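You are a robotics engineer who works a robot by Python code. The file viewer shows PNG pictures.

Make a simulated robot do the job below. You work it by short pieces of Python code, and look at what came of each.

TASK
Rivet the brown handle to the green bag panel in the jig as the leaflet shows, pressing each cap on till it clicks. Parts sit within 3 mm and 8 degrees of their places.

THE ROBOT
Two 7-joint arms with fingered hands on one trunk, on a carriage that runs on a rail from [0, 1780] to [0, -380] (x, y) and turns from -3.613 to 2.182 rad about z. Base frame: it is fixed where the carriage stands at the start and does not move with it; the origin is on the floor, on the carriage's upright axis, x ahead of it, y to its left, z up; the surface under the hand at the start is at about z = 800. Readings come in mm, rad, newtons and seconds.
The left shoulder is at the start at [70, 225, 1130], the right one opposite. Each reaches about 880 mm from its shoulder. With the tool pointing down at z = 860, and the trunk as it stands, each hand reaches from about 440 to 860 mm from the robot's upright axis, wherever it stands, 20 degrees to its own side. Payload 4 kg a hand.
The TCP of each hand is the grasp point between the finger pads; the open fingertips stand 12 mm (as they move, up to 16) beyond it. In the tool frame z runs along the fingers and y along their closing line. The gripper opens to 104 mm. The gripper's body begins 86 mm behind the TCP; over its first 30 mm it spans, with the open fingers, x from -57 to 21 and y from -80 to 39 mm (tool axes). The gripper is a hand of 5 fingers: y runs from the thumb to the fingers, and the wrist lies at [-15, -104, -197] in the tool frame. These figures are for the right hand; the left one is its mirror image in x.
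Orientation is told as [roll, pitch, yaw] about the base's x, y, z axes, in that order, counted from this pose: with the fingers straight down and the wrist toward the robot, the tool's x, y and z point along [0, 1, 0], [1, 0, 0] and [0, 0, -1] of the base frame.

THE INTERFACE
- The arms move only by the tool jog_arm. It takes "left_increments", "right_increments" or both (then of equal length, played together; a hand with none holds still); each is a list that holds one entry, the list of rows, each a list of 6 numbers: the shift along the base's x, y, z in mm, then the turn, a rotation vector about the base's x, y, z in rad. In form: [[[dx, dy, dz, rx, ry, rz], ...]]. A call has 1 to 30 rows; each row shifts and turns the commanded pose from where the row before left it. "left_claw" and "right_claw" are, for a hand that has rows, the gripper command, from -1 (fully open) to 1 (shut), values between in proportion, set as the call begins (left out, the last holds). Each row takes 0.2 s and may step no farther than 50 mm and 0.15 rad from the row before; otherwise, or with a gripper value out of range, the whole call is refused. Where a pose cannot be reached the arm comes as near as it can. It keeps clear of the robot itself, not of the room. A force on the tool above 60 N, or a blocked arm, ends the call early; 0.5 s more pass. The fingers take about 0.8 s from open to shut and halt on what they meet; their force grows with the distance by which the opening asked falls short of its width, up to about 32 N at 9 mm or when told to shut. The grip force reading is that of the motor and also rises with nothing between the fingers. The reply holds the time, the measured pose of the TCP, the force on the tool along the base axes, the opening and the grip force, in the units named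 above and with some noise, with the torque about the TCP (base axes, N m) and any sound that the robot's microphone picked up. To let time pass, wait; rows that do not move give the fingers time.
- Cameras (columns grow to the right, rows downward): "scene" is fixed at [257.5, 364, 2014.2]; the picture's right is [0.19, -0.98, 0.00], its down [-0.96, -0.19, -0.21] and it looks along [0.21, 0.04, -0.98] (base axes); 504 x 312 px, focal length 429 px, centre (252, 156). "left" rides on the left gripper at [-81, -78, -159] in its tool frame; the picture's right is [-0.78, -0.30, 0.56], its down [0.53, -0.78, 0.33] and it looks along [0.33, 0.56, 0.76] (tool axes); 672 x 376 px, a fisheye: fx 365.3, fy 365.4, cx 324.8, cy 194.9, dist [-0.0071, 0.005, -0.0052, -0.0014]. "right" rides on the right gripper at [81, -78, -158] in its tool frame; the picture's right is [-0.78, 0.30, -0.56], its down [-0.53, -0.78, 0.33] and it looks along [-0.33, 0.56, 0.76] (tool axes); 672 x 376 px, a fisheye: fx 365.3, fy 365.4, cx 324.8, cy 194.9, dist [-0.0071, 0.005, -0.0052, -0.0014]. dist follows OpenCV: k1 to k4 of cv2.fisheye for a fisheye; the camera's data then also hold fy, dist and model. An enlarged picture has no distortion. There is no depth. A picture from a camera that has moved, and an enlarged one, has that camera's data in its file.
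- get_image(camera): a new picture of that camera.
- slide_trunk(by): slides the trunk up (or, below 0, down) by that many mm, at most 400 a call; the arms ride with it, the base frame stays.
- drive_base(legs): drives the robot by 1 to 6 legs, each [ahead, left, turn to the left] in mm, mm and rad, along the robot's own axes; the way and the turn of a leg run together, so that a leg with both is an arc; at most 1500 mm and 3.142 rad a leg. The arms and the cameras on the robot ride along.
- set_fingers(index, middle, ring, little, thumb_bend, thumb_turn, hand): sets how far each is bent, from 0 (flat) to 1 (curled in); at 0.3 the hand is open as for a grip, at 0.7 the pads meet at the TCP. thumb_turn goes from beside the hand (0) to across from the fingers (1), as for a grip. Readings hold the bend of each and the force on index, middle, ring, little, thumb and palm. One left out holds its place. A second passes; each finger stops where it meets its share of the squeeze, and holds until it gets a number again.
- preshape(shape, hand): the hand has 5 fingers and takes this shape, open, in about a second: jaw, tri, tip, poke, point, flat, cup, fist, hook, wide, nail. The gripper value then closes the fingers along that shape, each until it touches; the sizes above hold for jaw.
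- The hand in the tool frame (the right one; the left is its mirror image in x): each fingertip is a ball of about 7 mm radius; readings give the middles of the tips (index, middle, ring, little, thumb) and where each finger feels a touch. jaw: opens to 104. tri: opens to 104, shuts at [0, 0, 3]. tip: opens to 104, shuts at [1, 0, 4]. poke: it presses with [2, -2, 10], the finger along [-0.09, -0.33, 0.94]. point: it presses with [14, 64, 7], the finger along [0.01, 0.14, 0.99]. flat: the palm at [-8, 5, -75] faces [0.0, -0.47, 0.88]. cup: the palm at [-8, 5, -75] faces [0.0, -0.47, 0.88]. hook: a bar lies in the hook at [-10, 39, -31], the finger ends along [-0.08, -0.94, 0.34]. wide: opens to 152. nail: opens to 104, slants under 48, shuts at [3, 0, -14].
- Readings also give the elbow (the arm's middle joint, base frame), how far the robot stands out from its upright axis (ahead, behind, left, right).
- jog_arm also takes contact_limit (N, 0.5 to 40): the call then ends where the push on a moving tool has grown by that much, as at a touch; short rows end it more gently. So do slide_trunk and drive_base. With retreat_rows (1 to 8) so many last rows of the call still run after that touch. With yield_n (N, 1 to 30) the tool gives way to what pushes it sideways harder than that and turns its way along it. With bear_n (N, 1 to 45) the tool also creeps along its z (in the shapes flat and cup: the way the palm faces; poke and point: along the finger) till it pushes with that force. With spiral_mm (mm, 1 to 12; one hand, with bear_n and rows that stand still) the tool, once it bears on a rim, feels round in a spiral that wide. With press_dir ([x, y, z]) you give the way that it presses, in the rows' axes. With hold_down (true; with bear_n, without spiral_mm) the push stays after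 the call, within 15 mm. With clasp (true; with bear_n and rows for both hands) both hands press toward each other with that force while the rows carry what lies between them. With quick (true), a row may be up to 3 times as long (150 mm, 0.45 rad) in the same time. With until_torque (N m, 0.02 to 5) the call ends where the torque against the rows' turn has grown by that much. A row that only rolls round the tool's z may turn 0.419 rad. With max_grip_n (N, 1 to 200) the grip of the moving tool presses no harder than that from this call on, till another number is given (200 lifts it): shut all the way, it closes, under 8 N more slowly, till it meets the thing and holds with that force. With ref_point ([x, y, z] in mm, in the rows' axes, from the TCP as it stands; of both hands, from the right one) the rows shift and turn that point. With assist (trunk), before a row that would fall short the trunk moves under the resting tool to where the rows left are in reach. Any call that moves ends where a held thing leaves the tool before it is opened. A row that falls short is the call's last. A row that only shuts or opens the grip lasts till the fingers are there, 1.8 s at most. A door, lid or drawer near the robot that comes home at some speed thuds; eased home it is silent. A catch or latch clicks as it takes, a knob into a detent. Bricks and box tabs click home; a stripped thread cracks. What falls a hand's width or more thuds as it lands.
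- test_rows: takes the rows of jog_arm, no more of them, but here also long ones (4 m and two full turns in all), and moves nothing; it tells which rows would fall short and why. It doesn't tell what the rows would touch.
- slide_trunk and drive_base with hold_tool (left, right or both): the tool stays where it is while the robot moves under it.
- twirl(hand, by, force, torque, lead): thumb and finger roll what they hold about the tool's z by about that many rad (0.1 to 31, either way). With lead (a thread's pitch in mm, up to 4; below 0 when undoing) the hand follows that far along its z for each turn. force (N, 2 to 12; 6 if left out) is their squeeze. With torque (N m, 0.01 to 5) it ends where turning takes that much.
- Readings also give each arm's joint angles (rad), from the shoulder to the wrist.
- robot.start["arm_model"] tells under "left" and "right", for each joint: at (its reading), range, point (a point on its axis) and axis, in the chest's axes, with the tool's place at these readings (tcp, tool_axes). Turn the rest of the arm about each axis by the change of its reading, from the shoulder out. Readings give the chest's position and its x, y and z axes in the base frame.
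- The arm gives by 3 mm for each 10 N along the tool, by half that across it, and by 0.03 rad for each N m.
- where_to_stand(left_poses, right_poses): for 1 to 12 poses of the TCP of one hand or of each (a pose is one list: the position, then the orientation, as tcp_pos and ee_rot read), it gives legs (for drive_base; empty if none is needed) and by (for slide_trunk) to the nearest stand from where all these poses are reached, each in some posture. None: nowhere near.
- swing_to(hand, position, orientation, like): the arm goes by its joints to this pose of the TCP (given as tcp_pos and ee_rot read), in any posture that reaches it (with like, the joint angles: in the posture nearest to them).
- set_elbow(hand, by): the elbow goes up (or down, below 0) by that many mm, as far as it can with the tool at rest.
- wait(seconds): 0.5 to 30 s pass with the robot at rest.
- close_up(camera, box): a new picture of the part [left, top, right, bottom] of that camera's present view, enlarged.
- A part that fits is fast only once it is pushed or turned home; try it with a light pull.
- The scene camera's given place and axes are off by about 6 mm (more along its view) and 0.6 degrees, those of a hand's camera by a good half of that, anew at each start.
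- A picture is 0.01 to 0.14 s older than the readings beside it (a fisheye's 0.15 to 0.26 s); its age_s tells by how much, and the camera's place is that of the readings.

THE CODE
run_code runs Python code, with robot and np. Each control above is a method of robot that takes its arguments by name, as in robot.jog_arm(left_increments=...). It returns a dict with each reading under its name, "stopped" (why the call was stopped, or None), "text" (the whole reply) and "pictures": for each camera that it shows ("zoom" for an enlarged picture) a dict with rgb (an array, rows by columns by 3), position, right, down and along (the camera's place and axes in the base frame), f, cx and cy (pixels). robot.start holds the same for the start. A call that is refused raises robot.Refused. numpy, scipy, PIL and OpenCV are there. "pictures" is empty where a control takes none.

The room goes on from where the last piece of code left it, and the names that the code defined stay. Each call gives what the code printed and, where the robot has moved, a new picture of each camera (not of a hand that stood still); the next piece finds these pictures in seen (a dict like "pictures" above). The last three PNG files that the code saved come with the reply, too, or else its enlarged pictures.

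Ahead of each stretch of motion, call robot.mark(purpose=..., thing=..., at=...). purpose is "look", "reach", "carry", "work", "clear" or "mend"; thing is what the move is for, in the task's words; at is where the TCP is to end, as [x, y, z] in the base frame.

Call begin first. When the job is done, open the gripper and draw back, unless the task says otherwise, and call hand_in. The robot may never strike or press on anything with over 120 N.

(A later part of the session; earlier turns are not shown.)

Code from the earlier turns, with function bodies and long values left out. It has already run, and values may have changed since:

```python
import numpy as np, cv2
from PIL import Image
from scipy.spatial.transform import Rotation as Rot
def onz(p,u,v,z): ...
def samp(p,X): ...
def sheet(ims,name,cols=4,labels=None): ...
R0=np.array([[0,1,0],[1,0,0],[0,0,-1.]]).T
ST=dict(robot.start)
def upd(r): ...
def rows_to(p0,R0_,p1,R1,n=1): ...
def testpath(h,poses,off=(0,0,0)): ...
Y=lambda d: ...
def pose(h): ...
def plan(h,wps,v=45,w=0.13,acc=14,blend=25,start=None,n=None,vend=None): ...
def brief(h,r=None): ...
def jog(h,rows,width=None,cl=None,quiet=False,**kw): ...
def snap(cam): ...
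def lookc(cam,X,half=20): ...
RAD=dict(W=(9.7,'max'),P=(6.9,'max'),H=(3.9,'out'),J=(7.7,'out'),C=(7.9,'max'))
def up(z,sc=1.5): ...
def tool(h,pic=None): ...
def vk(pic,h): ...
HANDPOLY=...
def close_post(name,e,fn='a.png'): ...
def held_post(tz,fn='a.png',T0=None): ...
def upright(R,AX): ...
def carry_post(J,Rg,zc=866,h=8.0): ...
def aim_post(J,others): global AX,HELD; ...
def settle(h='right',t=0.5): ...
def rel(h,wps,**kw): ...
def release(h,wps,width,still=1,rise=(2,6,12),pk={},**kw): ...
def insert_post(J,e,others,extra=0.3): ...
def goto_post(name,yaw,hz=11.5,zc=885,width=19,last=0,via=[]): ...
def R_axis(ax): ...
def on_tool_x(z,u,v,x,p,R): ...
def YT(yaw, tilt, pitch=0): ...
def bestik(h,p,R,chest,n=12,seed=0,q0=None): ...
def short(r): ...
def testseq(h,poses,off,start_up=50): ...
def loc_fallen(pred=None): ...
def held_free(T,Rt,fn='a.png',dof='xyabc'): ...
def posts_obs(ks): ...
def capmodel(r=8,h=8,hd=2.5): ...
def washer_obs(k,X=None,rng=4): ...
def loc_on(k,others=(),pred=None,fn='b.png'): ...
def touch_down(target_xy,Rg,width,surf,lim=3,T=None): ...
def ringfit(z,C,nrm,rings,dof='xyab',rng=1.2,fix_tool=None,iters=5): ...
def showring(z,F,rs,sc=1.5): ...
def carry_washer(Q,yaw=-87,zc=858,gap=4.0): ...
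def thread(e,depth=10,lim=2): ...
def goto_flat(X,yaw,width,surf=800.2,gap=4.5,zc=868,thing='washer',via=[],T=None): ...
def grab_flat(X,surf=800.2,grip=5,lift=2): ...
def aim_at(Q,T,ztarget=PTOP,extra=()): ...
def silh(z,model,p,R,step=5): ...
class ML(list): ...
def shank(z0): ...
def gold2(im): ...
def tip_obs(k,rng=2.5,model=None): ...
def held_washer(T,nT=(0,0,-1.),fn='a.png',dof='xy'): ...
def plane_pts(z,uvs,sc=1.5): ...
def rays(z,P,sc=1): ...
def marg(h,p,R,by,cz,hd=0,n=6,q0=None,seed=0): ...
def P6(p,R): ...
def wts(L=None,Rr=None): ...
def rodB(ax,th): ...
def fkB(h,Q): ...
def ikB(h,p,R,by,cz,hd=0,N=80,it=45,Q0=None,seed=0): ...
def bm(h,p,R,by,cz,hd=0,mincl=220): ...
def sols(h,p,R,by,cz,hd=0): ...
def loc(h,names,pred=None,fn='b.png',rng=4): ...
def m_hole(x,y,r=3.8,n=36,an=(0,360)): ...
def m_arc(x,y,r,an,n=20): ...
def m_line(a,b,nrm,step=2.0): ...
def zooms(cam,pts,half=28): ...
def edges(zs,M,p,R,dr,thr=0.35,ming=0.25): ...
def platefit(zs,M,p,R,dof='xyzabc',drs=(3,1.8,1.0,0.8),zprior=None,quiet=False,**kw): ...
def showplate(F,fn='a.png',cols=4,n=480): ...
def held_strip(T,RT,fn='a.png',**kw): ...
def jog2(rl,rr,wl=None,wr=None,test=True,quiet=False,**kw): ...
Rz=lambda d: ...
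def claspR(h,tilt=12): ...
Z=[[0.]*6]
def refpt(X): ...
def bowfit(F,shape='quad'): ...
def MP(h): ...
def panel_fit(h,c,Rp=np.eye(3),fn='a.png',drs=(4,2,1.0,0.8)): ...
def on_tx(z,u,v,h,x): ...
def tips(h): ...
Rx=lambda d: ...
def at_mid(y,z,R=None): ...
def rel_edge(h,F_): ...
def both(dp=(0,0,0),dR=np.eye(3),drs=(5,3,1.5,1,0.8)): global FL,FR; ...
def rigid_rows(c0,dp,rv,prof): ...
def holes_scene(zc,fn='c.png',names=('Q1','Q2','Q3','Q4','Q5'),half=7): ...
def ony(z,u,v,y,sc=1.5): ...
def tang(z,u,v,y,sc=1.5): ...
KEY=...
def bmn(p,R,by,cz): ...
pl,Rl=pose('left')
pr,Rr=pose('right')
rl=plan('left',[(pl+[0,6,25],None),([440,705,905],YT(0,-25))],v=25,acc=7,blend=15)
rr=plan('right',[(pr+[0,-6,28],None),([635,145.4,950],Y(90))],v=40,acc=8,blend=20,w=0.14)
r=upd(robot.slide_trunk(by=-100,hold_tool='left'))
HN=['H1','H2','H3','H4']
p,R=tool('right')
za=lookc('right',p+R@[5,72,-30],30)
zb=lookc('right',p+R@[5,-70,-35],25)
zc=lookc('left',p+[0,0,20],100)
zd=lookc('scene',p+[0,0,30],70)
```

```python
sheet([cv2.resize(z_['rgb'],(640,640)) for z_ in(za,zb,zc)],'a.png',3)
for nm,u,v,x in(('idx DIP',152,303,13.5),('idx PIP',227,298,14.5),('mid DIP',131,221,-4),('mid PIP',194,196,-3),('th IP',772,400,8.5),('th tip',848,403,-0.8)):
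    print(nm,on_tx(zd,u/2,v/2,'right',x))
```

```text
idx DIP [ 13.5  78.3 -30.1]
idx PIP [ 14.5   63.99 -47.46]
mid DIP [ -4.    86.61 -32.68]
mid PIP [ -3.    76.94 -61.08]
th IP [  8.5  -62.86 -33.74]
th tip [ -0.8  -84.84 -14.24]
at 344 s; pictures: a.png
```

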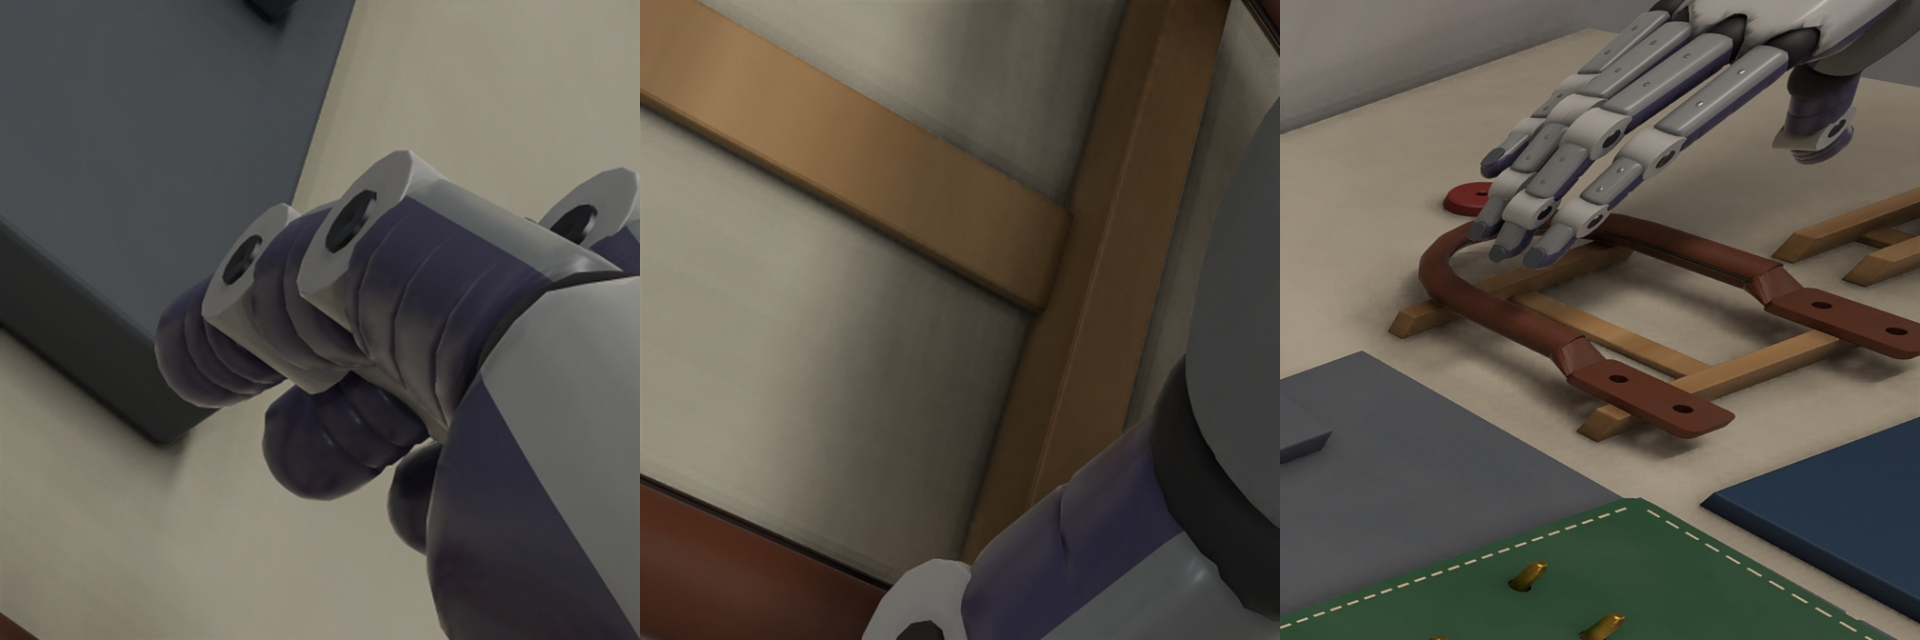

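```python
def RH(h,pit=15,yaw=0):
    s_=1 if h=='right' else -1
    return Rz(yaw)@Rx(pit*s_)@Y(90*s_)
print(RH('right')@[-15,-104,-197],RH('left')@[15,-104,-197])
def bmh(h,p,R,by,cz,seed):
    Q,mg,cl,P=ikB(h,p,R,by,cz,N=30,it=40,Q0=np.array([seed])+np.random.default_rng(0).normal(0,0.5,(30,7)))
    k=(cl>215)&(P[:,3,2]>950); return (round(mg[k][0],2),Q[k][0].round(2)) if k.any() else (-1,None)
for by in(397,330,280):
  for cz in(1193,1140):
    print(by,cz)
    for nm,h,p_ in(('L pick','left',[640,205.4,824]),('L place','left',[545,490,842]),('R pick','right',[635,85.4,824]),('R place','right',[540,370,842])):
        print('   ',nm,*bmh(h,p_,RH(h),by,cz,[1.1,0.4,-1.4,1.0,1.5,-0.9,-0.8]))
t=testpath('left',[([520,600,905],YT(-30,-15)),([600,480,900],RH('left'))]); print(short(t)); print(ST['left_joint angles'])
```

```text
[  15.   -151.44  163.37] [ 15.   151.44 163.37]
397 1193
    L pick -1 None
    L place 0.96 [ 0.91  0.67 -1.1   1.43  1.89 -1.04 -1.18]
    R pick 0.2 [ 1.25  0.48 -1.71  0.24 -0.48  1.55  1.14]
    R place 0.98 [ 1.01  0.58 -1.27  1.44  1.88 -0.9  -1.07]
397 1140
    L pick 0.1 [ 1.28 -0.3  -1.25  0.24  2.01 -1.04 -1.37]
    L place 0.94 [ 1.01  0.72 -1.12  1.51  1.92 -1.07 -1.08]
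    R pick 0.52 [ 1.36  0.65 -1.73  0.56 -0.51  1.47  1.28]
    R place 0.99 [ 1.04  0.6  -1.18  1.52  1.83 -0.99 -0.95]
330 1193
    L pick 0.31 [ 1.16 -0.09 -1.25  0.48  1.98 -1.01 -1.39]
    L place 0.88 [ 0.89  0.78 -1.05  1.39  1.98 -1.12 -1.31]
    R pick 0.61 [ 1.28  0.58 -1.72  0.64 -0.51  1.29  1.3 ]
    R place 0.85 [ 1.11  0.45 -1.43  1.39  1.91 -0.78 -0.99]
330 1140
    L pick 0.4 [ 1.22 -0.   -1.29  0.67  1.98 -1.   -1.22]
    L place 0.85 [ 0.98  0.83 -1.07  1.47  2.01 -1.15 -1.21]
    R pick 0.73 [ 1.38  0.66 -1.73  0.8  -0.53  1.28  1.4 ]
    R place 0.89 [ 1.21  0.48 -1.44  1.47  1.92 -0.8  -0.89]
280 1193
    L pick 0.47 [ 1.13  0.07 -1.25  0.66  1.98 -1.02 -1.35]
    L place 0.81 [ 0.89  0.85 -1.04  1.34  2.05 -1.19 -1.41]
    R pick 0.73 [ 1.29  0.56 -1.74  0.76 -0.52  1.17  1.38]
    R place 0.73 [ 1.14  0.33 -1.47  1.33  1.87 -0.74 -0.93]
280 1140
    L pick 0.54 [ 1.2   0.14 -1.27  0.81  1.98 -1.03 -1.21]
    L place 0.79 [ 0.97  0.89 -1.05  1.42  2.07 -1.22 -1.31]
    R pick 0.68 [ 1.13  0.6  -1.14  0.9   2.1  -1.33 -1.5 ]
    R place 0.76 [ 1.23  0.36 -1.47  1.41  1.88 -0.76 -0.82]
every row is in reach
[0.757, 1.602, -1.178, 2.18, 1.171, -0.463, 0.894]
at 346 s; pictures: scene
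```

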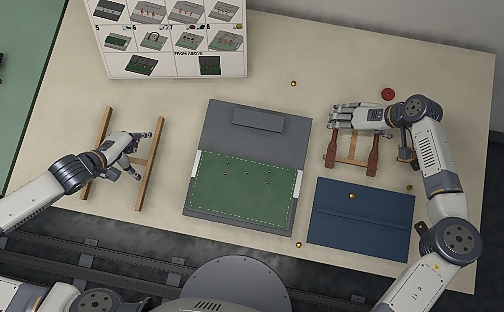

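```python
Ry=lambda d:Rot.from_euler('y',d,degrees=True).as_matrix()
RHL=Rx(-30)@Ry(20)@R0; IL=np.array([0,32.,4.]); RHR=YT(90,7)
def Lat(x,y,z): return np.array([x,y,z])-RHL@IL
def two(seqL,seqR):
    out=[]
    for h,seq in(('left',seqL),('right',seqR)):
        p,R=pose(h); rows=[]
        for p1,R1 in seq: rows+=rows_to(p,R,np.array(p1,float),R1); p,R=np.array(p1,float),R1
        out.append([[float(x) for x in r] for r in rows])
    return robot.test_rows(left_increments=[out[0]],right_increments=[out[1]])['text']
sh=np.array([-94.7,284.6,0])
L1=Lat(640,214.5,809.7); R1=np.array([634,85.4,823.7]); print(L1)
print(two([(L1+[0,10,60],RHL),(L1+[0,8,0],RHL),(L1,RHL),(L1+[0,0,42],RHL),(L1+sh+[0,0,42],RHL),(L1+sh+[0,0,17],RHL)],[(R1+[0,0,30],RHR),(R1,RHR),(R1,RHR),(R1+[0,0,42],RHR),(R1+sh+[0,0,42],RHR),(R1+sh+[0,0,17],RHR)]))
ch=np.array(ST['chest position'])
for h,p_,R_ in(('left',L1,RHL),('left',L1+sh,RHL),('right',R1,RHR),('right',R1+sh,RHR)):
    Q,mg,cl,P=ikB(h,p_,R_,ch[1],ch[2],Q0=[ST[h+'_joint angles']],it=40); print(h,Q.round(2),mg.round(2),P[:1,[3,5]].round().tolist())
```

```text
[611.3  221.85 822.43]
every row is in reach
left fingertips at the last pose, as now bent (base frame): [[571.0, 495.0, 821.0], [530.0, 537.0, 875.0], [530.0, 556.0, 875.0], [531.0, 568.0, 875.0], [460.0, 516.0, 857.0]]
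right fingertips at the last pose, as now bent (base frame): [[534.0, 452.0, 854.0], [552.0, 453.0, 851.0], [569.0, 453.0, 853.0], [589.0, 448.0, 872.0], [541.0, 287.0, 854.0]]
left [[ 1.14 -0.03 -1.4   0.91  1.18 -0.86  0.99]] [0.37] [[[379.0, 590.0, 1054.0], [581.0, 345.0, 1006.0]]]
left [[ 0.87  0.82 -1.2   1.74  1.21 -0.91  0.89]] [0.77] [[[263.0, 858.0, 1041.0], [486.0, 630.0, 1006.0]]]
right [[ 1.24  0.47 -1.32  0.36  2.   -1.55 -1.73]] [0.33] [[[367.0, 37.0, 1097.0], [673.0, -19.0, 1018.0]]]
right [[ 1.2   0.46 -1.5   1.32  1.85 -1.01 -0.88]] [0.87] [[[362.0, 37.0, 1080.0], [578.0, 266.0, 1018.0]]]
at 348 s; pictures: scene
```

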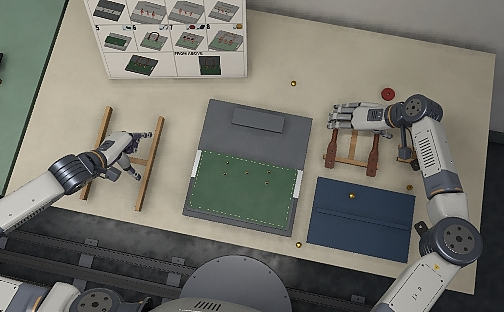

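```python
RHR=YT(90,2); R1=np.array([634,85.4,823.3])
robot.mark(purpose='reach',thing='brown handle',at=[634,85.4,823])
upd(robot.preshape(shape='jaw',hand='right'))
rl=plan('left',[(L1+[-10,45,70],RHL),(L1+[0,10,26],RHL)],v=42,acc=9,blend=40)
rr=plan('right',[(R1+[0.5,0,24],RHR)],v=14,acc=4); print(len(rl),len(rr))
r=jog2(rl,rr,wl=50,wr=34); settle('right'); snap('left')
RAD['H']=(3.8,'max')
MH=np.r_[[*m_hole(16,-60),*m_hole(-16,-60),*m_hole(16,60),*m_hole(-16,60)]]
for y_ in(-60,60):
    MH=np.r_[MH,m_line((-24,y_+13),(26,y_+13),(0,1),2.5),m_line((-24,y_-13),(26,y_-13),(0,-1),2.5),m_line((-32,y_-7),(-32,y_+7),(-1,0),2)]
def handle_fit(h,c,Rp=np.eye(3),fn='a.png',drs=(3,1.6,1.0,0.8),**kw):
    zs=zooms(h,[c+Rp@v for v in([-2,-60,0],[-2,60,0])],36)
    F=platefit(zs,MH,c,Rp,drs=drs,thr=0.5,ming=0.2,**kw); showplate(F,fn,2,640); return F
HC=np.array([554.0,145.4,817.05]); FH=handle_fit('right',HC); FHL=handle_fit('left',HC,fn='b.png')
for h,F_ in(('right',FH),('left',FHL)):
    p,R=tool(h); print(h,(p+np.array(ST[h+'_fingertips'])@R.T-F_['p'])@F_['R'])
```

```text
17 8
left t 353.1 p [612.0, 231.5, 847.8] rpy [-0.55, 0.298, -0.182] F [-0.8, -0.2, -0.1] w 48.3 g 0.0 ff [0.0, 0.0, 0.0, 0.1, 0.0, 0.0] idx [ 0.6 31.2  3.6] th [ -0.1 -32.9   3.1] stop None
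right t 353.1 p [635.3, 86.3, 846.1] rpy [0.029, -0.002, 1.572] F [0.4, 0.0, -0.9] w 34.8 g 0.1 ff [0.0, 0.1, 0.1, 0.0, 0.1, 0.0] idx [ 5.2 22.1  4.3] th [  0.3 -25.4   3.5] stop None
   > left joints allow a turn about the tool's z of: [1.047, -0.873]
   > right joints allow a turn about the tool's z of: [1.047, -0.175]
fit [555.83 145.03 817.46] deg [0.1  0.13 0.01] inl 0.71 n 238 sd [0.03 0.09 0.14 0.06 0.06 0.02]
fit [554.08 144.97 815.9 ] deg [-0.   -0.03  0.08] inl 0.69 n 236 sd [0.05 0.06 0.17 0.09 0.08 0.03]
right [[ 73.54 -36.63  24.1 ]
 [ 89.33 -34.7   23.54]
 [105.75 -33.06  27.68]
 [120.88 -31.93  39.35]
 [ 78.56 -84.12  24.75]]
left [[ 84.98  80.46  19.42]
 [ 69.27 116.99  66.64]
 [ 69.93 135.63  66.97]
 [ 70.67 149.29  66.06]
 [ 24.91  91.17  39.07]]
at 354 s; pictures: scene, right, left, a.png, b.png
```

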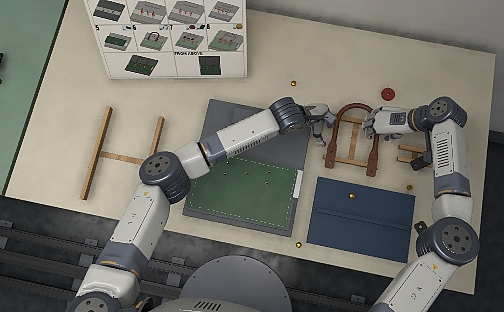

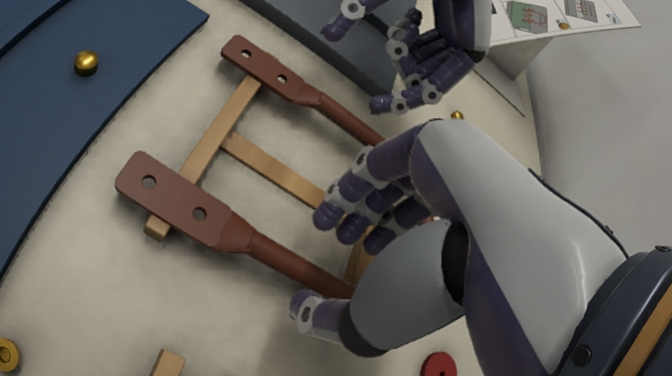

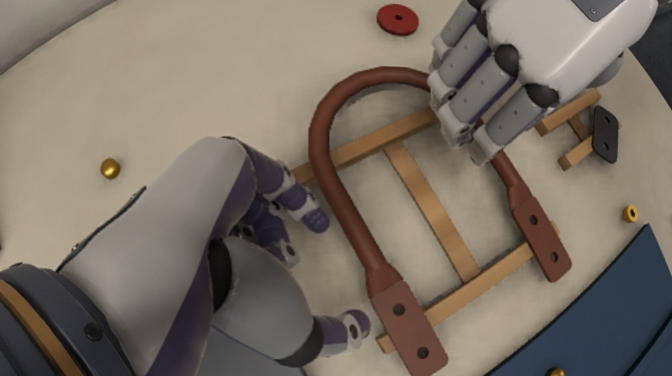

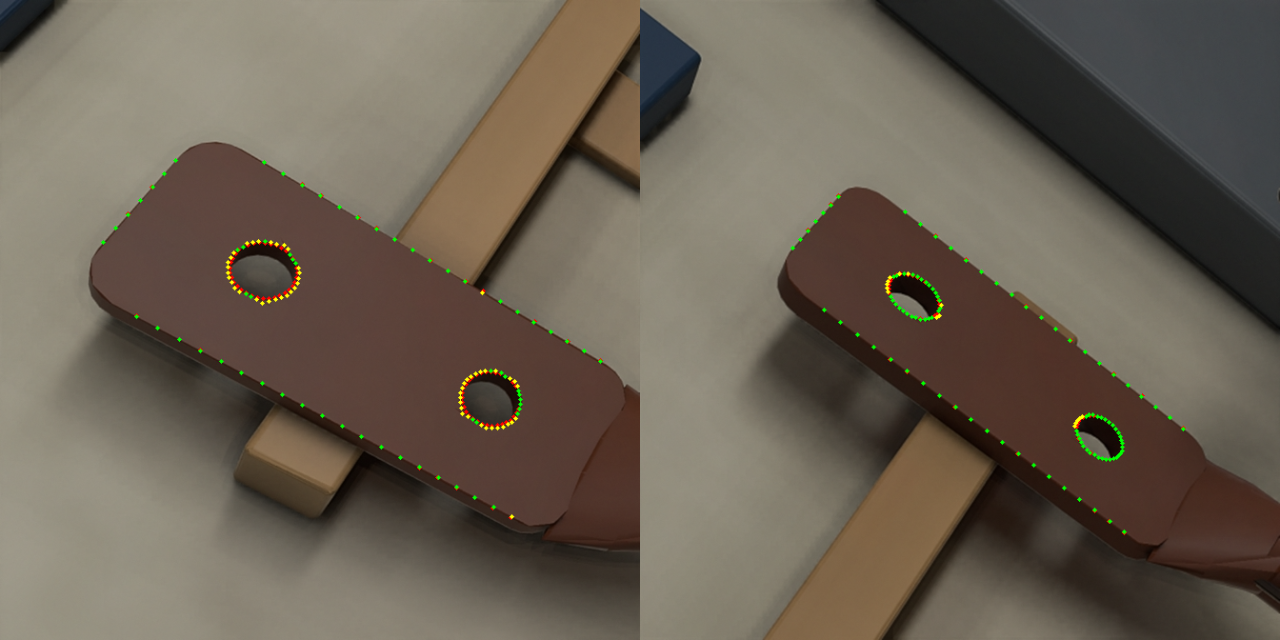

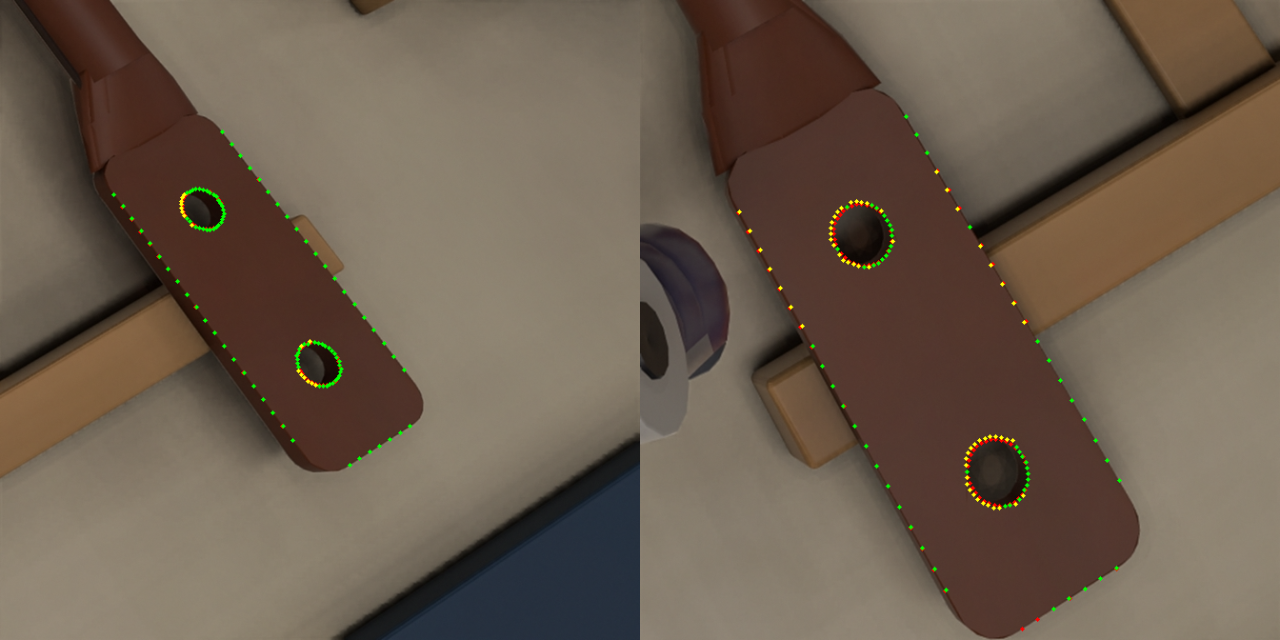

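```python
MH=np.r_[[*m_hole(16,-60,3.97),*m_hole(-16,-60,3.97),*m_hole(16,60,3.97),*m_hole(-16,60,3.97)]]
for y_ in(-60,60):
    MH=np.r_[MH,m_line((-24,y_+12.97),(24,y_+12.97),(0,1),2.5),m_line((-24,y_-12.97),(24,y_-12.97),(0,-1),2.5),m_line((-32,y_-7),(-32,y_+7),(-1,0),2)]
FH=handle_fit('right',FH['p']); FHL=handle_fit('left',FHL['p'],fn='b.png')
X=FH['p']+[65,60,3.7]; zt=lookc('right',X,20); o=zt['position']; d=X-o; d[0]=0; d/=np.linalg.norm(d); n=np.cross([1,0,0],d)
s_=np.linspace(-12,12,241); prof=samp(zt,X+s_[:,None,None]*n+np.linspace(-8,8,9)[None,:,None]*np.array([1.,0,0])).astype(float).mean(1)
red=prof[:,0]/(prof[:,1]+1); k=s_[red>(red.max()+np.median(red[:20]))/2-0.05]; print('tube across the view',k.min(),k.max(),'n',n,'dz',(k.min()+k.max())/2/n[2])
for h,F_ in(('right',FH),('left',FHL)):
    p,R=tool(h); print(h,((p+np.array(ST[h+'_fingertips'])@R.T-F_['p'])@F_['R'])[[0,1,4]])
```

```text
fit [555.87 144.99 817.48] deg [0.09 0.11 0.01] inl 0.79 n 234 sd [0.02 0.07 0.11 0.05 0.06 0.02]
fit [554.22 145.09 816.13] deg [0.05 0.07 0.02] inl 0.75 n 232 sd [0.04 0.06 0.17 0.09 0.09 0.03]
tube across the view -7.0 6.199999999999999 n [-0.    0.67  0.74] dz -0.538203420088067
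right [[ 73.51 -36.6   24.04]
 [ 89.3  -34.67  23.48]
 [ 78.53 -84.09  24.68]]
left [[ 84.72  80.46  19.26]
 [ 68.88 117.02  66.41]
 [ 24.6   91.12  38.79]]
at 354 s; pictures: a.png, b.png
```

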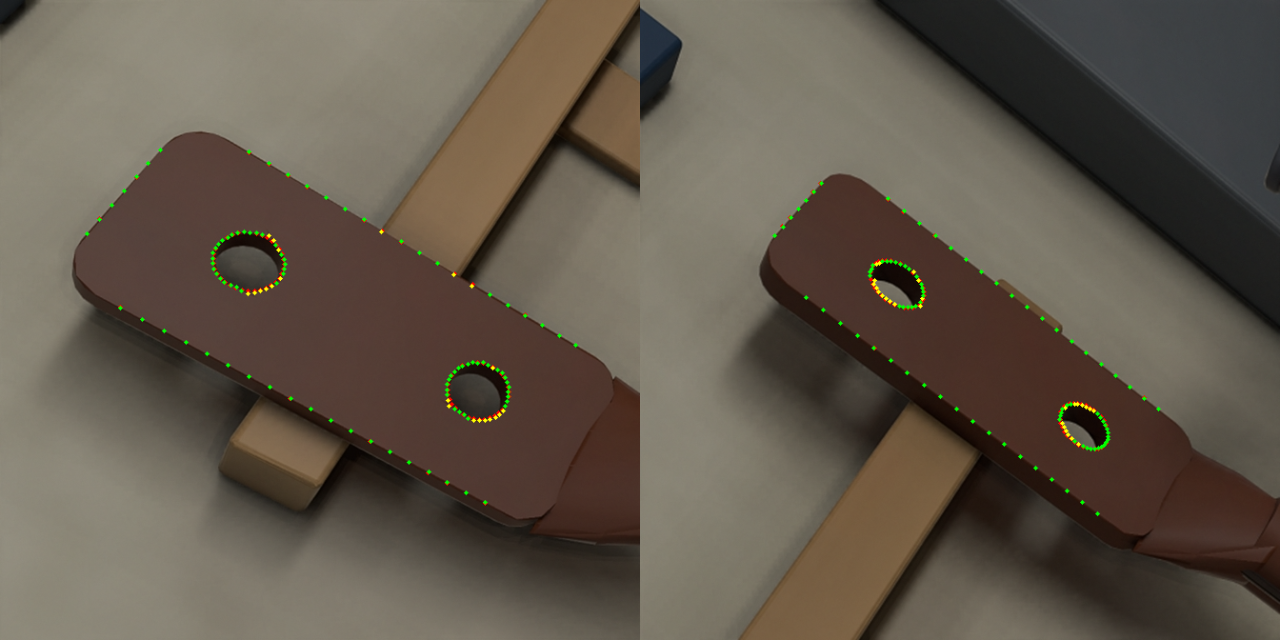

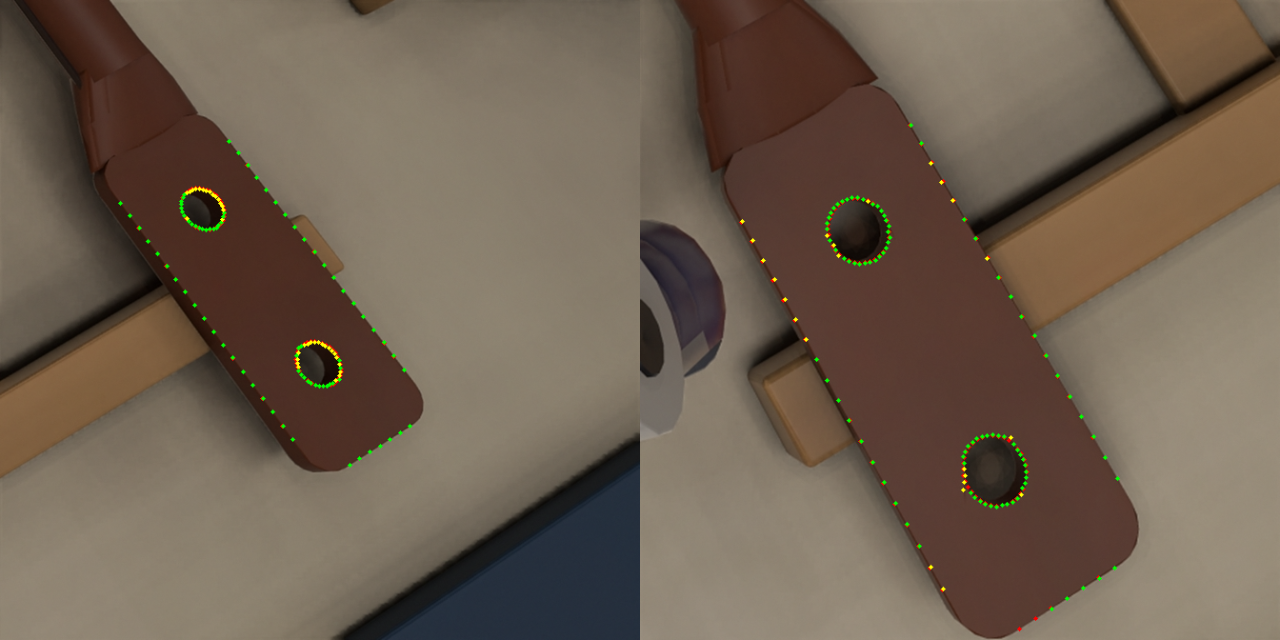

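```python
pl=tool('left'); pr=tool('right')
rl=plan('left',[(pl[0]+[1,-4.5,-24],None),(pl[0]+[1,-10.3,-26.8],None)],start=pl,v=7,acc=3,blend=4,n=7)
rr=plan('right',[(pr[0]+[1,-0.8,-21.7],None)],start=pr,v=7,acc=3,n=6)
r=jog2(rl,rr,contact_limit=4); settle('right'); snap('left')
def hstate():
    global FH,FHL
    FH=handle_fit('right',FH['p'],FH['R']); FHL=handle_fit('left',FH['p'],FH['R'],fn='b.png')
    for h,F_ in(('right',FH),('left',FHL)):
        p,R=tool(h); print(h,((p+np.array(ST[h+'_fingertips'])@R.T-F_['p'])@F_['R'])[[0,1,2,4] if h=='right' else [0,4]].round(1).tolist(),ST[h+'_finger forces'],ST[h+'_mean force'])
hstate()
```

```text
left t 355.5 p [614.0, 220.1, 822.7] rpy [-0.548, 0.3, -0.182] F [-0.3, -0.6, -0.5] w 48.3 g 0.1 ff [0.2, 0.1, 0.0, 0.1, 0.0, 0.0] idx [ 0.6 31.2  3.6] th [ -0.1 -32.9   3.1] stop None
right t 355.5 p [634.8, 84.9, 824.4] rpy [0.031, -0.002, 1.572] F [-0.1, 0.5, 0.6] w 34.8 g 0.0 ff [0.0, 0.0, 0.0, 0.0, 0.0, 0.1] idx [ 5.2 22.1  4.3] th [  0.3 -25.4   3.5] stop None
   > left joints allow a turn about the tool's z of: [0.873, -0.698]
   > right joints allow a turn about the tool's z of: [1.047, -0.175]
fit [555.27 143.91 817.05] deg [ 0.07 -0.   -0.04] inl 0.79 n 234 sd [0.02 0.07 0.11 0.04 0.06 0.02]
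fit [555.86 142.93 816.68] deg [-0.03  0.13 -0.06] inl 0.73 n 223 sd [0.05 0.06 0.17 0.09 0.08 0.03]
right [[74.3, -36.7, 3.6], [90.0, -34.8, 3.1], [106.5, -33.1, 7.2], [79.3, -84.2, 4.3]] [0.0, 0.0, 0.0, 0.1, 0.0, 0.0] [-0.13, -0.03, 0.04]
left [[86.4, 70.8, -6.2], [26.3, 81.4, 13.3]] [0.2, 0.1, 0.0, 0.1, 0.1, 0.1] [0.05, 0.2, 0.07]
at 356 s; pictures: scene, right, left, a.png, b.png
```

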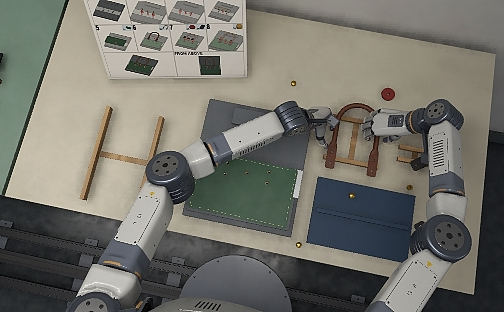

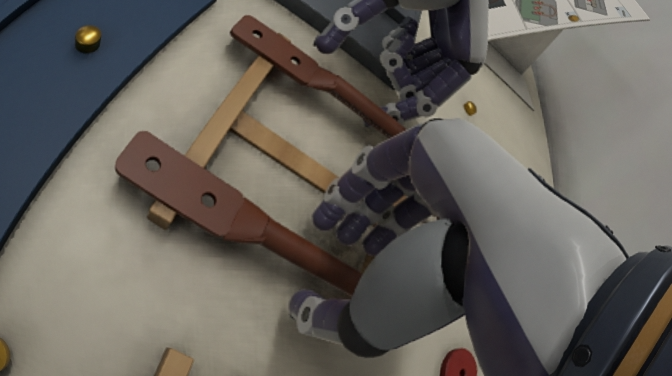

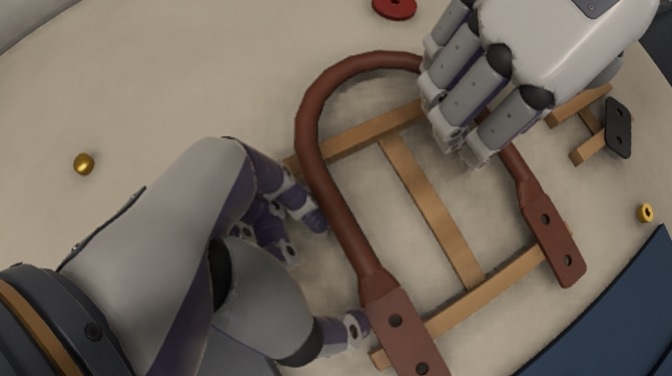

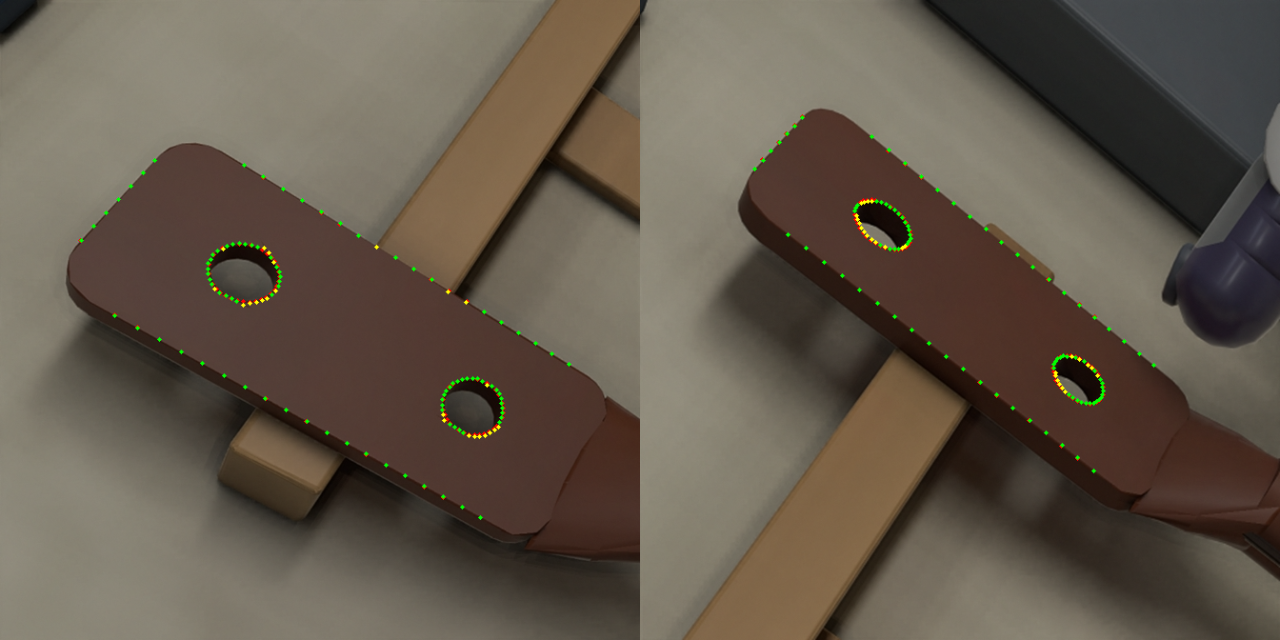

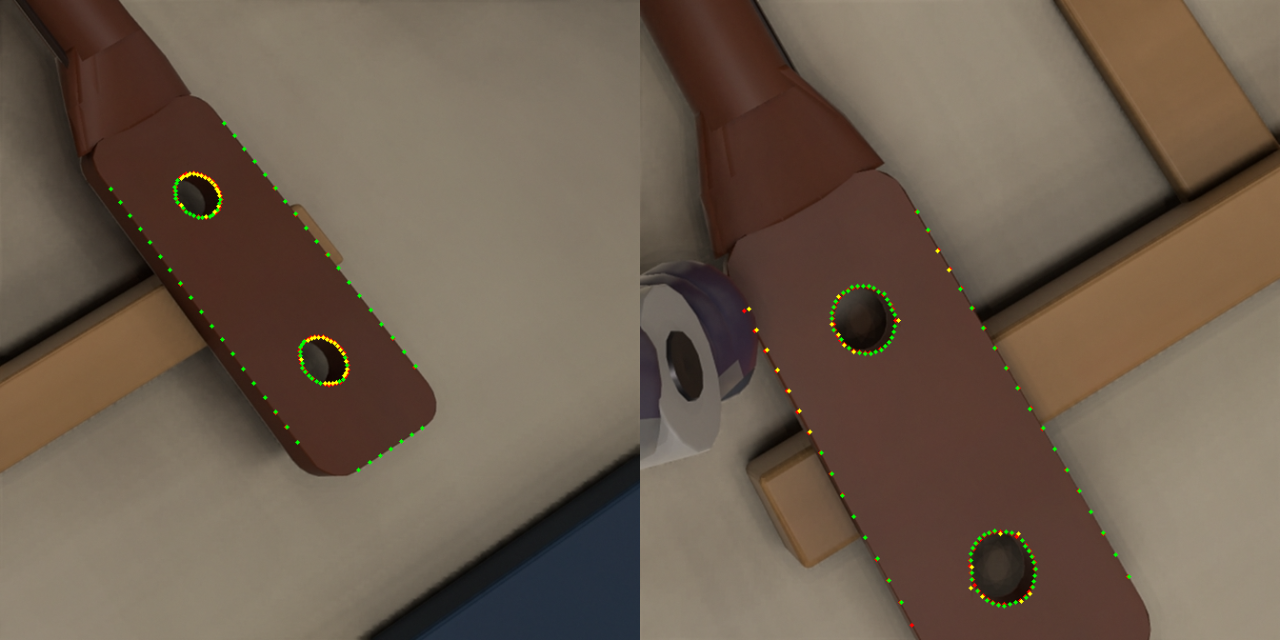

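```python
r=jog('right',[[0,0.6,-1.3,0,0,0]]+Z*5,cl=1,max_grip_n=10); settle('right'); snap('left'); hstate()
```

```text
right t 357.7 p [635.3, 86.2, 823.2] rpy [0.029, -0.002, 1.572] F [-0.1, -0.9, 0.0] w 9.8 g 9.5 ff [1.4, 0.0, 0.1, 0.0, 1.6, 0.1] idx [6.5 7.7 3.9] th [ -1.3 -18.3   3.8] stop None
   > left_mean force: [-0.06, 0.19, -0.16]
   > right_mean force: [-0.1, 0.45, 0.36]
   > right_touch: [[6.5, 2.4, 4.8], -, -, -, [-0.1, -11.7, 4.0]]
   > right joints allow a turn about the tool's z of: [1.047, -0.175]
fit [557.04 139.78 817.72] deg [ 0.59 -1.58 -1.58] inl 0.24 n 234 sd [0.04 0.14 0.2  0.09 0.11 0.04]
fit [558.7  138.93 822.85] deg [ 2.58  0.09 -2.19] inl 0.18 n 225 sd [0.07 0.13 0.34 0.16 0.15 0.04]
right [[73.9, -41.5, 0.2], [90.9, -42.5, -0.4], [107.8, -40.6, 2.8], [79.0, -65.8, 1.3]] [5.3, 3.6, 0.4, 0.1, 9.3, 0.1] [0.1, 0.08, 0.01]
left [[80.7, 77.3, -15.9], [20.2, 86.5, 3.2]] [0.1, 0.0, 0.0, 0.1, 0.0, 0.0] [0.09, -0.1, 0.24]
at 358 s; pictures: scene, right, a.png, b.png
```

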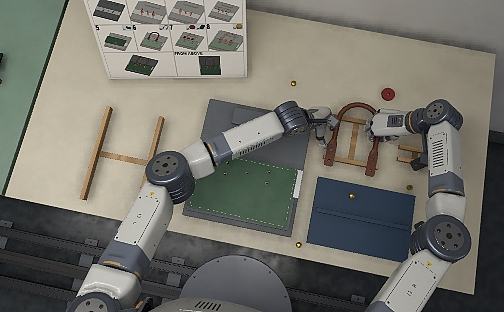

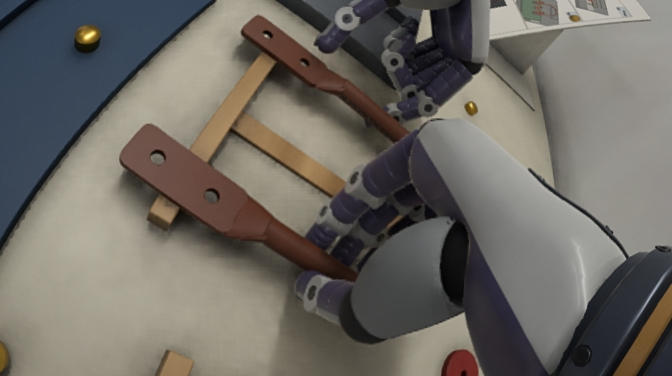

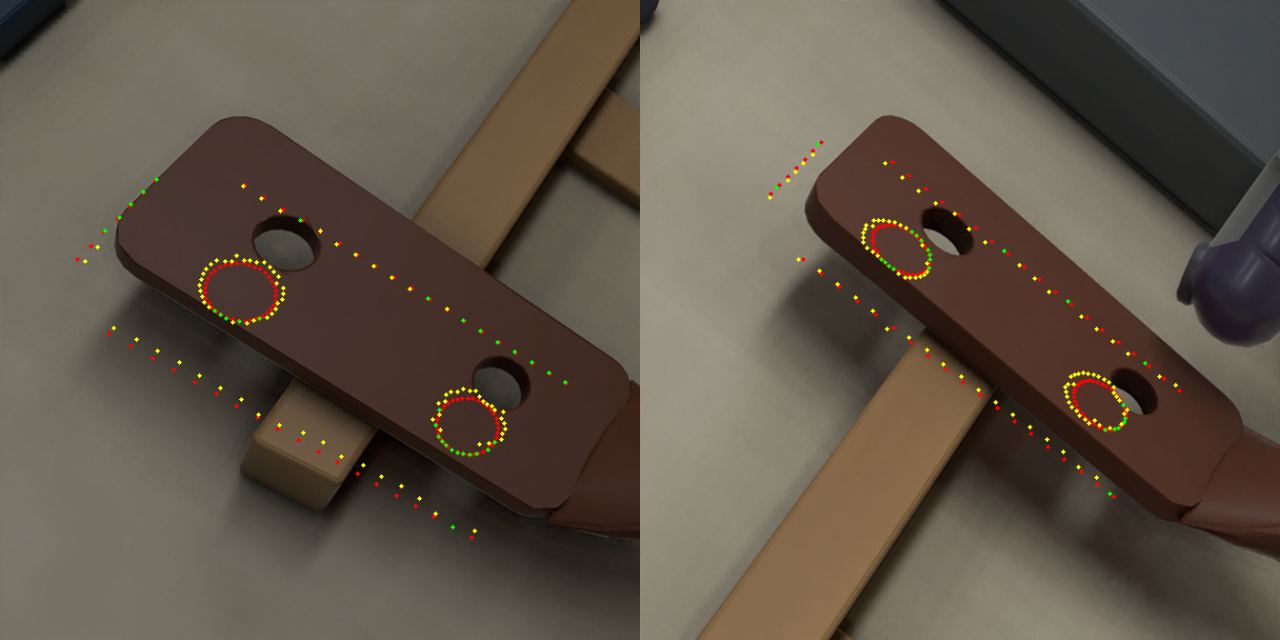

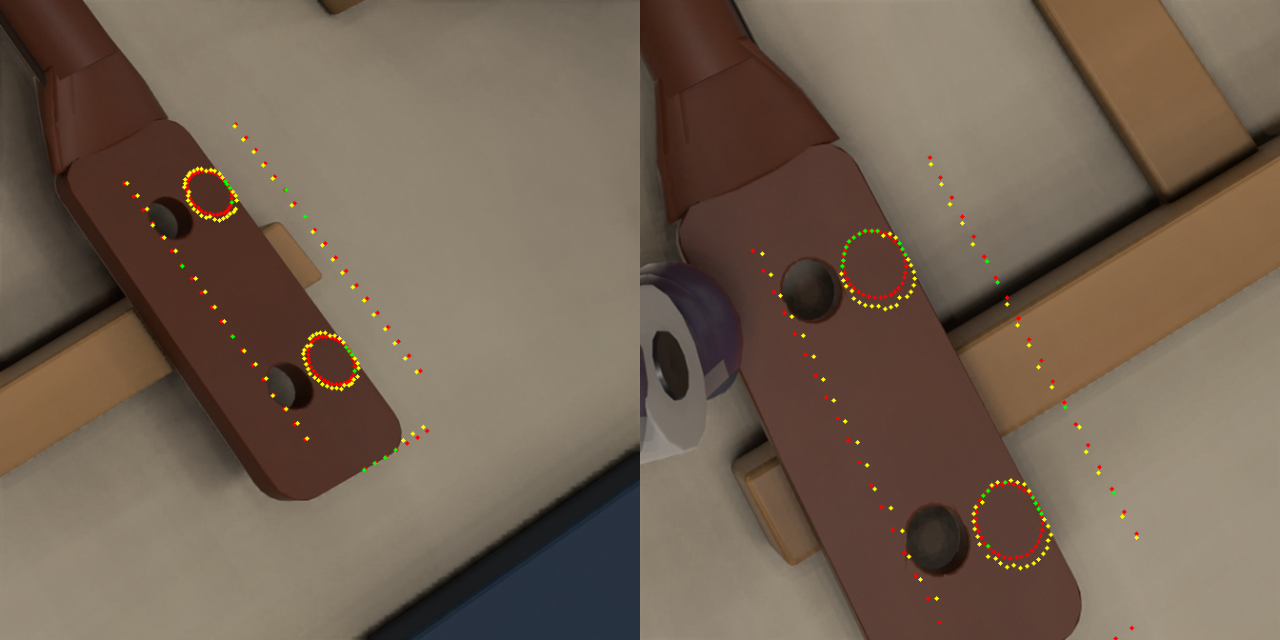

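```python
def init_from(zs_uv,L,z,sc):
    P=np.array([onz(z_,u*sc,v*sc,z) for z_,(u,v) in zs_uv])[:,:2]; L=np.array(L,float)
    a=P-P.mean(0); b=L-L.mean(0); th=np.arctan2((b[:,0]*a[:,1]-b[:,1]*a[:,0]).sum(),(a*b).sum()); R=Rz(np.degrees(th))
    return np.r_[P.mean(0)-R[:2,:2]@L.mean(0),z],R
zs=FH['zs']; FH['p'],FH['R']=init_from([(zs[0],(286,242)),(zs[0],(501,383)),(zs[1],(307,231)),(zs[1],(494,391))],[(-16,-60),(16,-60),(-16,60),(16,60)],817.1,672/640)
print(FH['p'],np.degrees(Rot.from_matrix(FH['R']).as_rotvec())); hstate(); print(ST['right_touch'])
```

```text
[558.87 148.77 817.1 ] [ 0.    0.   -2.72]
fit [558.89 147.9  818.04] deg [ 0.15  0.44 -2.66] inl 0.79 n 234 sd [0.02 0.08 0.1  0.04 0.06 0.02]
fit [558.52 146.13 817.62] deg [-0.04  0.49 -2.6 ] inl 0.73 n 224 sd [0.04 0.05 0.16 0.09 0.09 0.03]
right [[73.1, -48.3, 2.1], [90.2, -49.0, 2.1], [106.9, -46.8, 5.9], [78.7, -72.5, 3.2]] [5.3, 3.6, 0.4, 0.1, 9.3, 0.1] [0.1, 0.08, 0.01]
left [[80.6, 71.3, -6.6], [20.0, 79.2, 12.5]] [0.1, 0.0, 0.0, 0.1, 0.0, 0.0] [0.09, -0.1, 0.24]
[[6.2, 3.9, 3.9], [-9.6, 3.3, 3.0], [-26.5, 1.5, 1.0], None, [0.1, -9.5, 2.9]]
at 358 s; pictures: a.png, b.png
```

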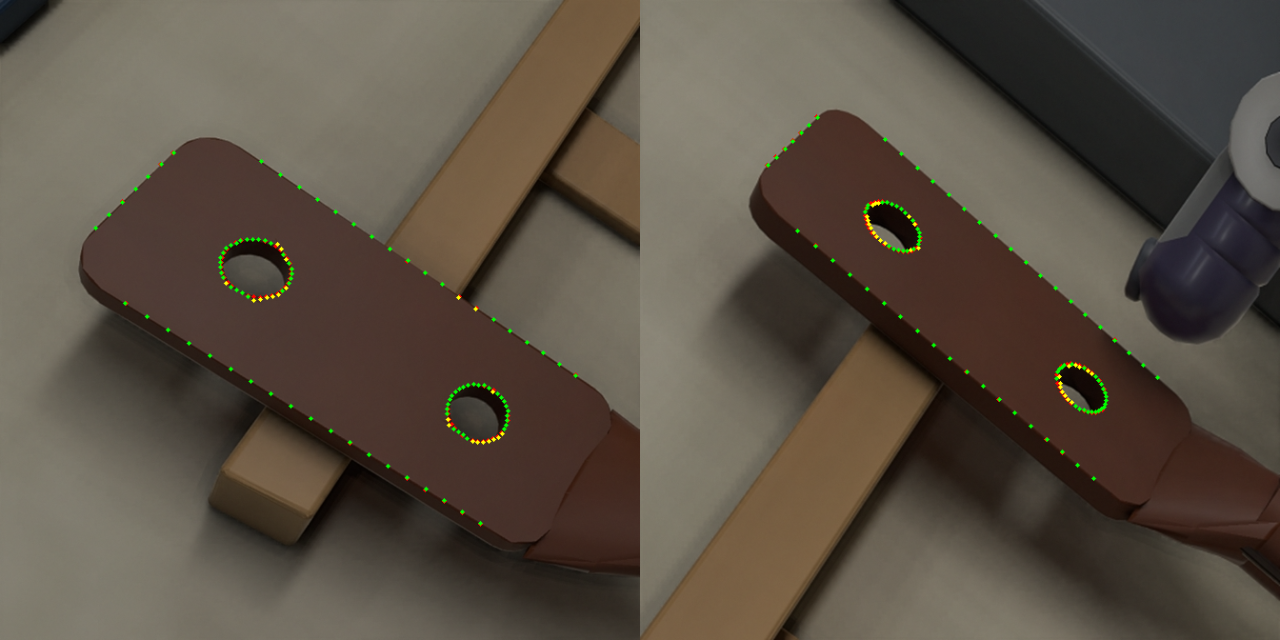

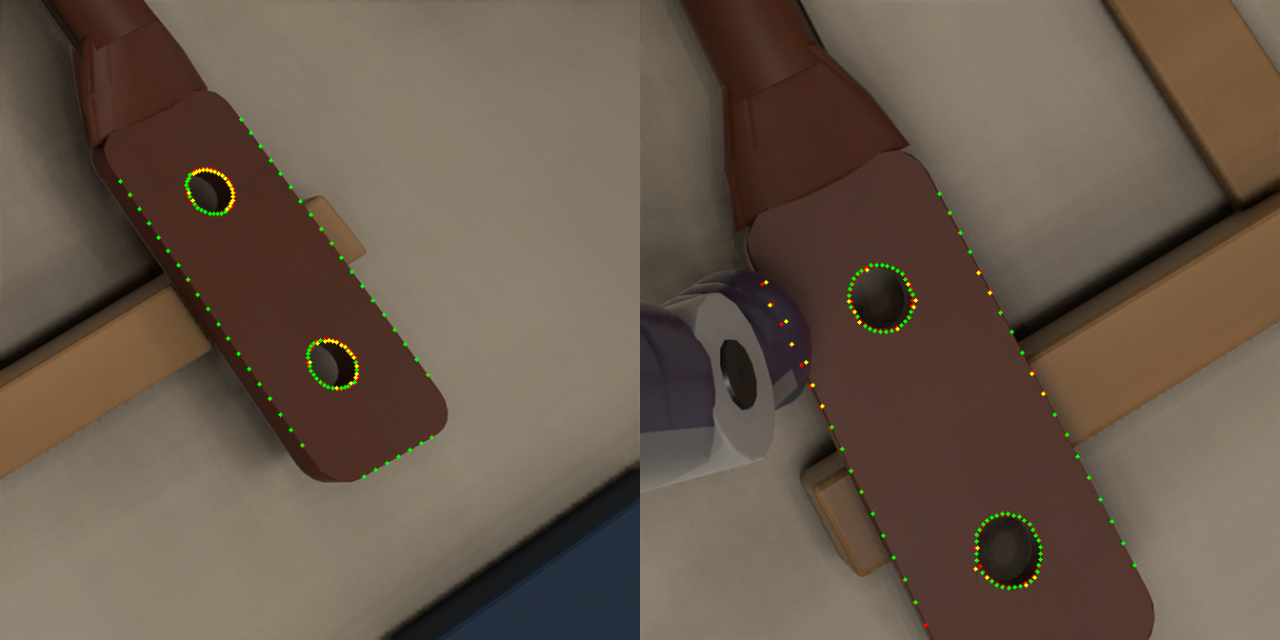

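```python
robot.mark(purpose='carry',thing='brown handle',at=[540,370,838])
up_=[[0,0,d,0,0,0] for d in(1.5,3.5,5,4,2)]
r=jog2([[0,-0.9,-1.4,0,0,0],[0,-1.5,0,0,0,0]]+up_,Z*2+up_,quiet=True); settle('right'); snap('left')
FH['p']=FH['p']+[0,0,15.5]; hstate(); print(ST['left_touch'])
```

```text
fit [557.59 147.3  834.28] deg [-1.25  2.73 -3.22] inl 0.77 n 234 sd [0.02 0.08 0.11 0.04 0.07 0.02]
fit [559.   147.06 833.96] deg [-1.27  2.64 -3.5 ] inl 0.62 n 224 sd [0.04 0.05 0.15 0.09 0.09 0.02]
right [[73.2, -47.7, 2.5], [90.2, -48.2, 3.1], [106.9, -47.1, 6.2], [79.0, -72.8, 2.8]] [5.2, 3.3, 0.3, 0.1, 9.4, 0.0] [0.26, -0.65, -0.87]
left [[80.9, 70.6, -5.2], [17.5, 78.1, 12.4]] [0.8, 0.0, 0.0, 0.0, 0.0, 0.0] [0.0, 0.89, 0.35]
[[-6.4, 34.8, 0.5], None, None, None, None]
at 361 s; pictures: scene, right, left, a.png, b.png
```

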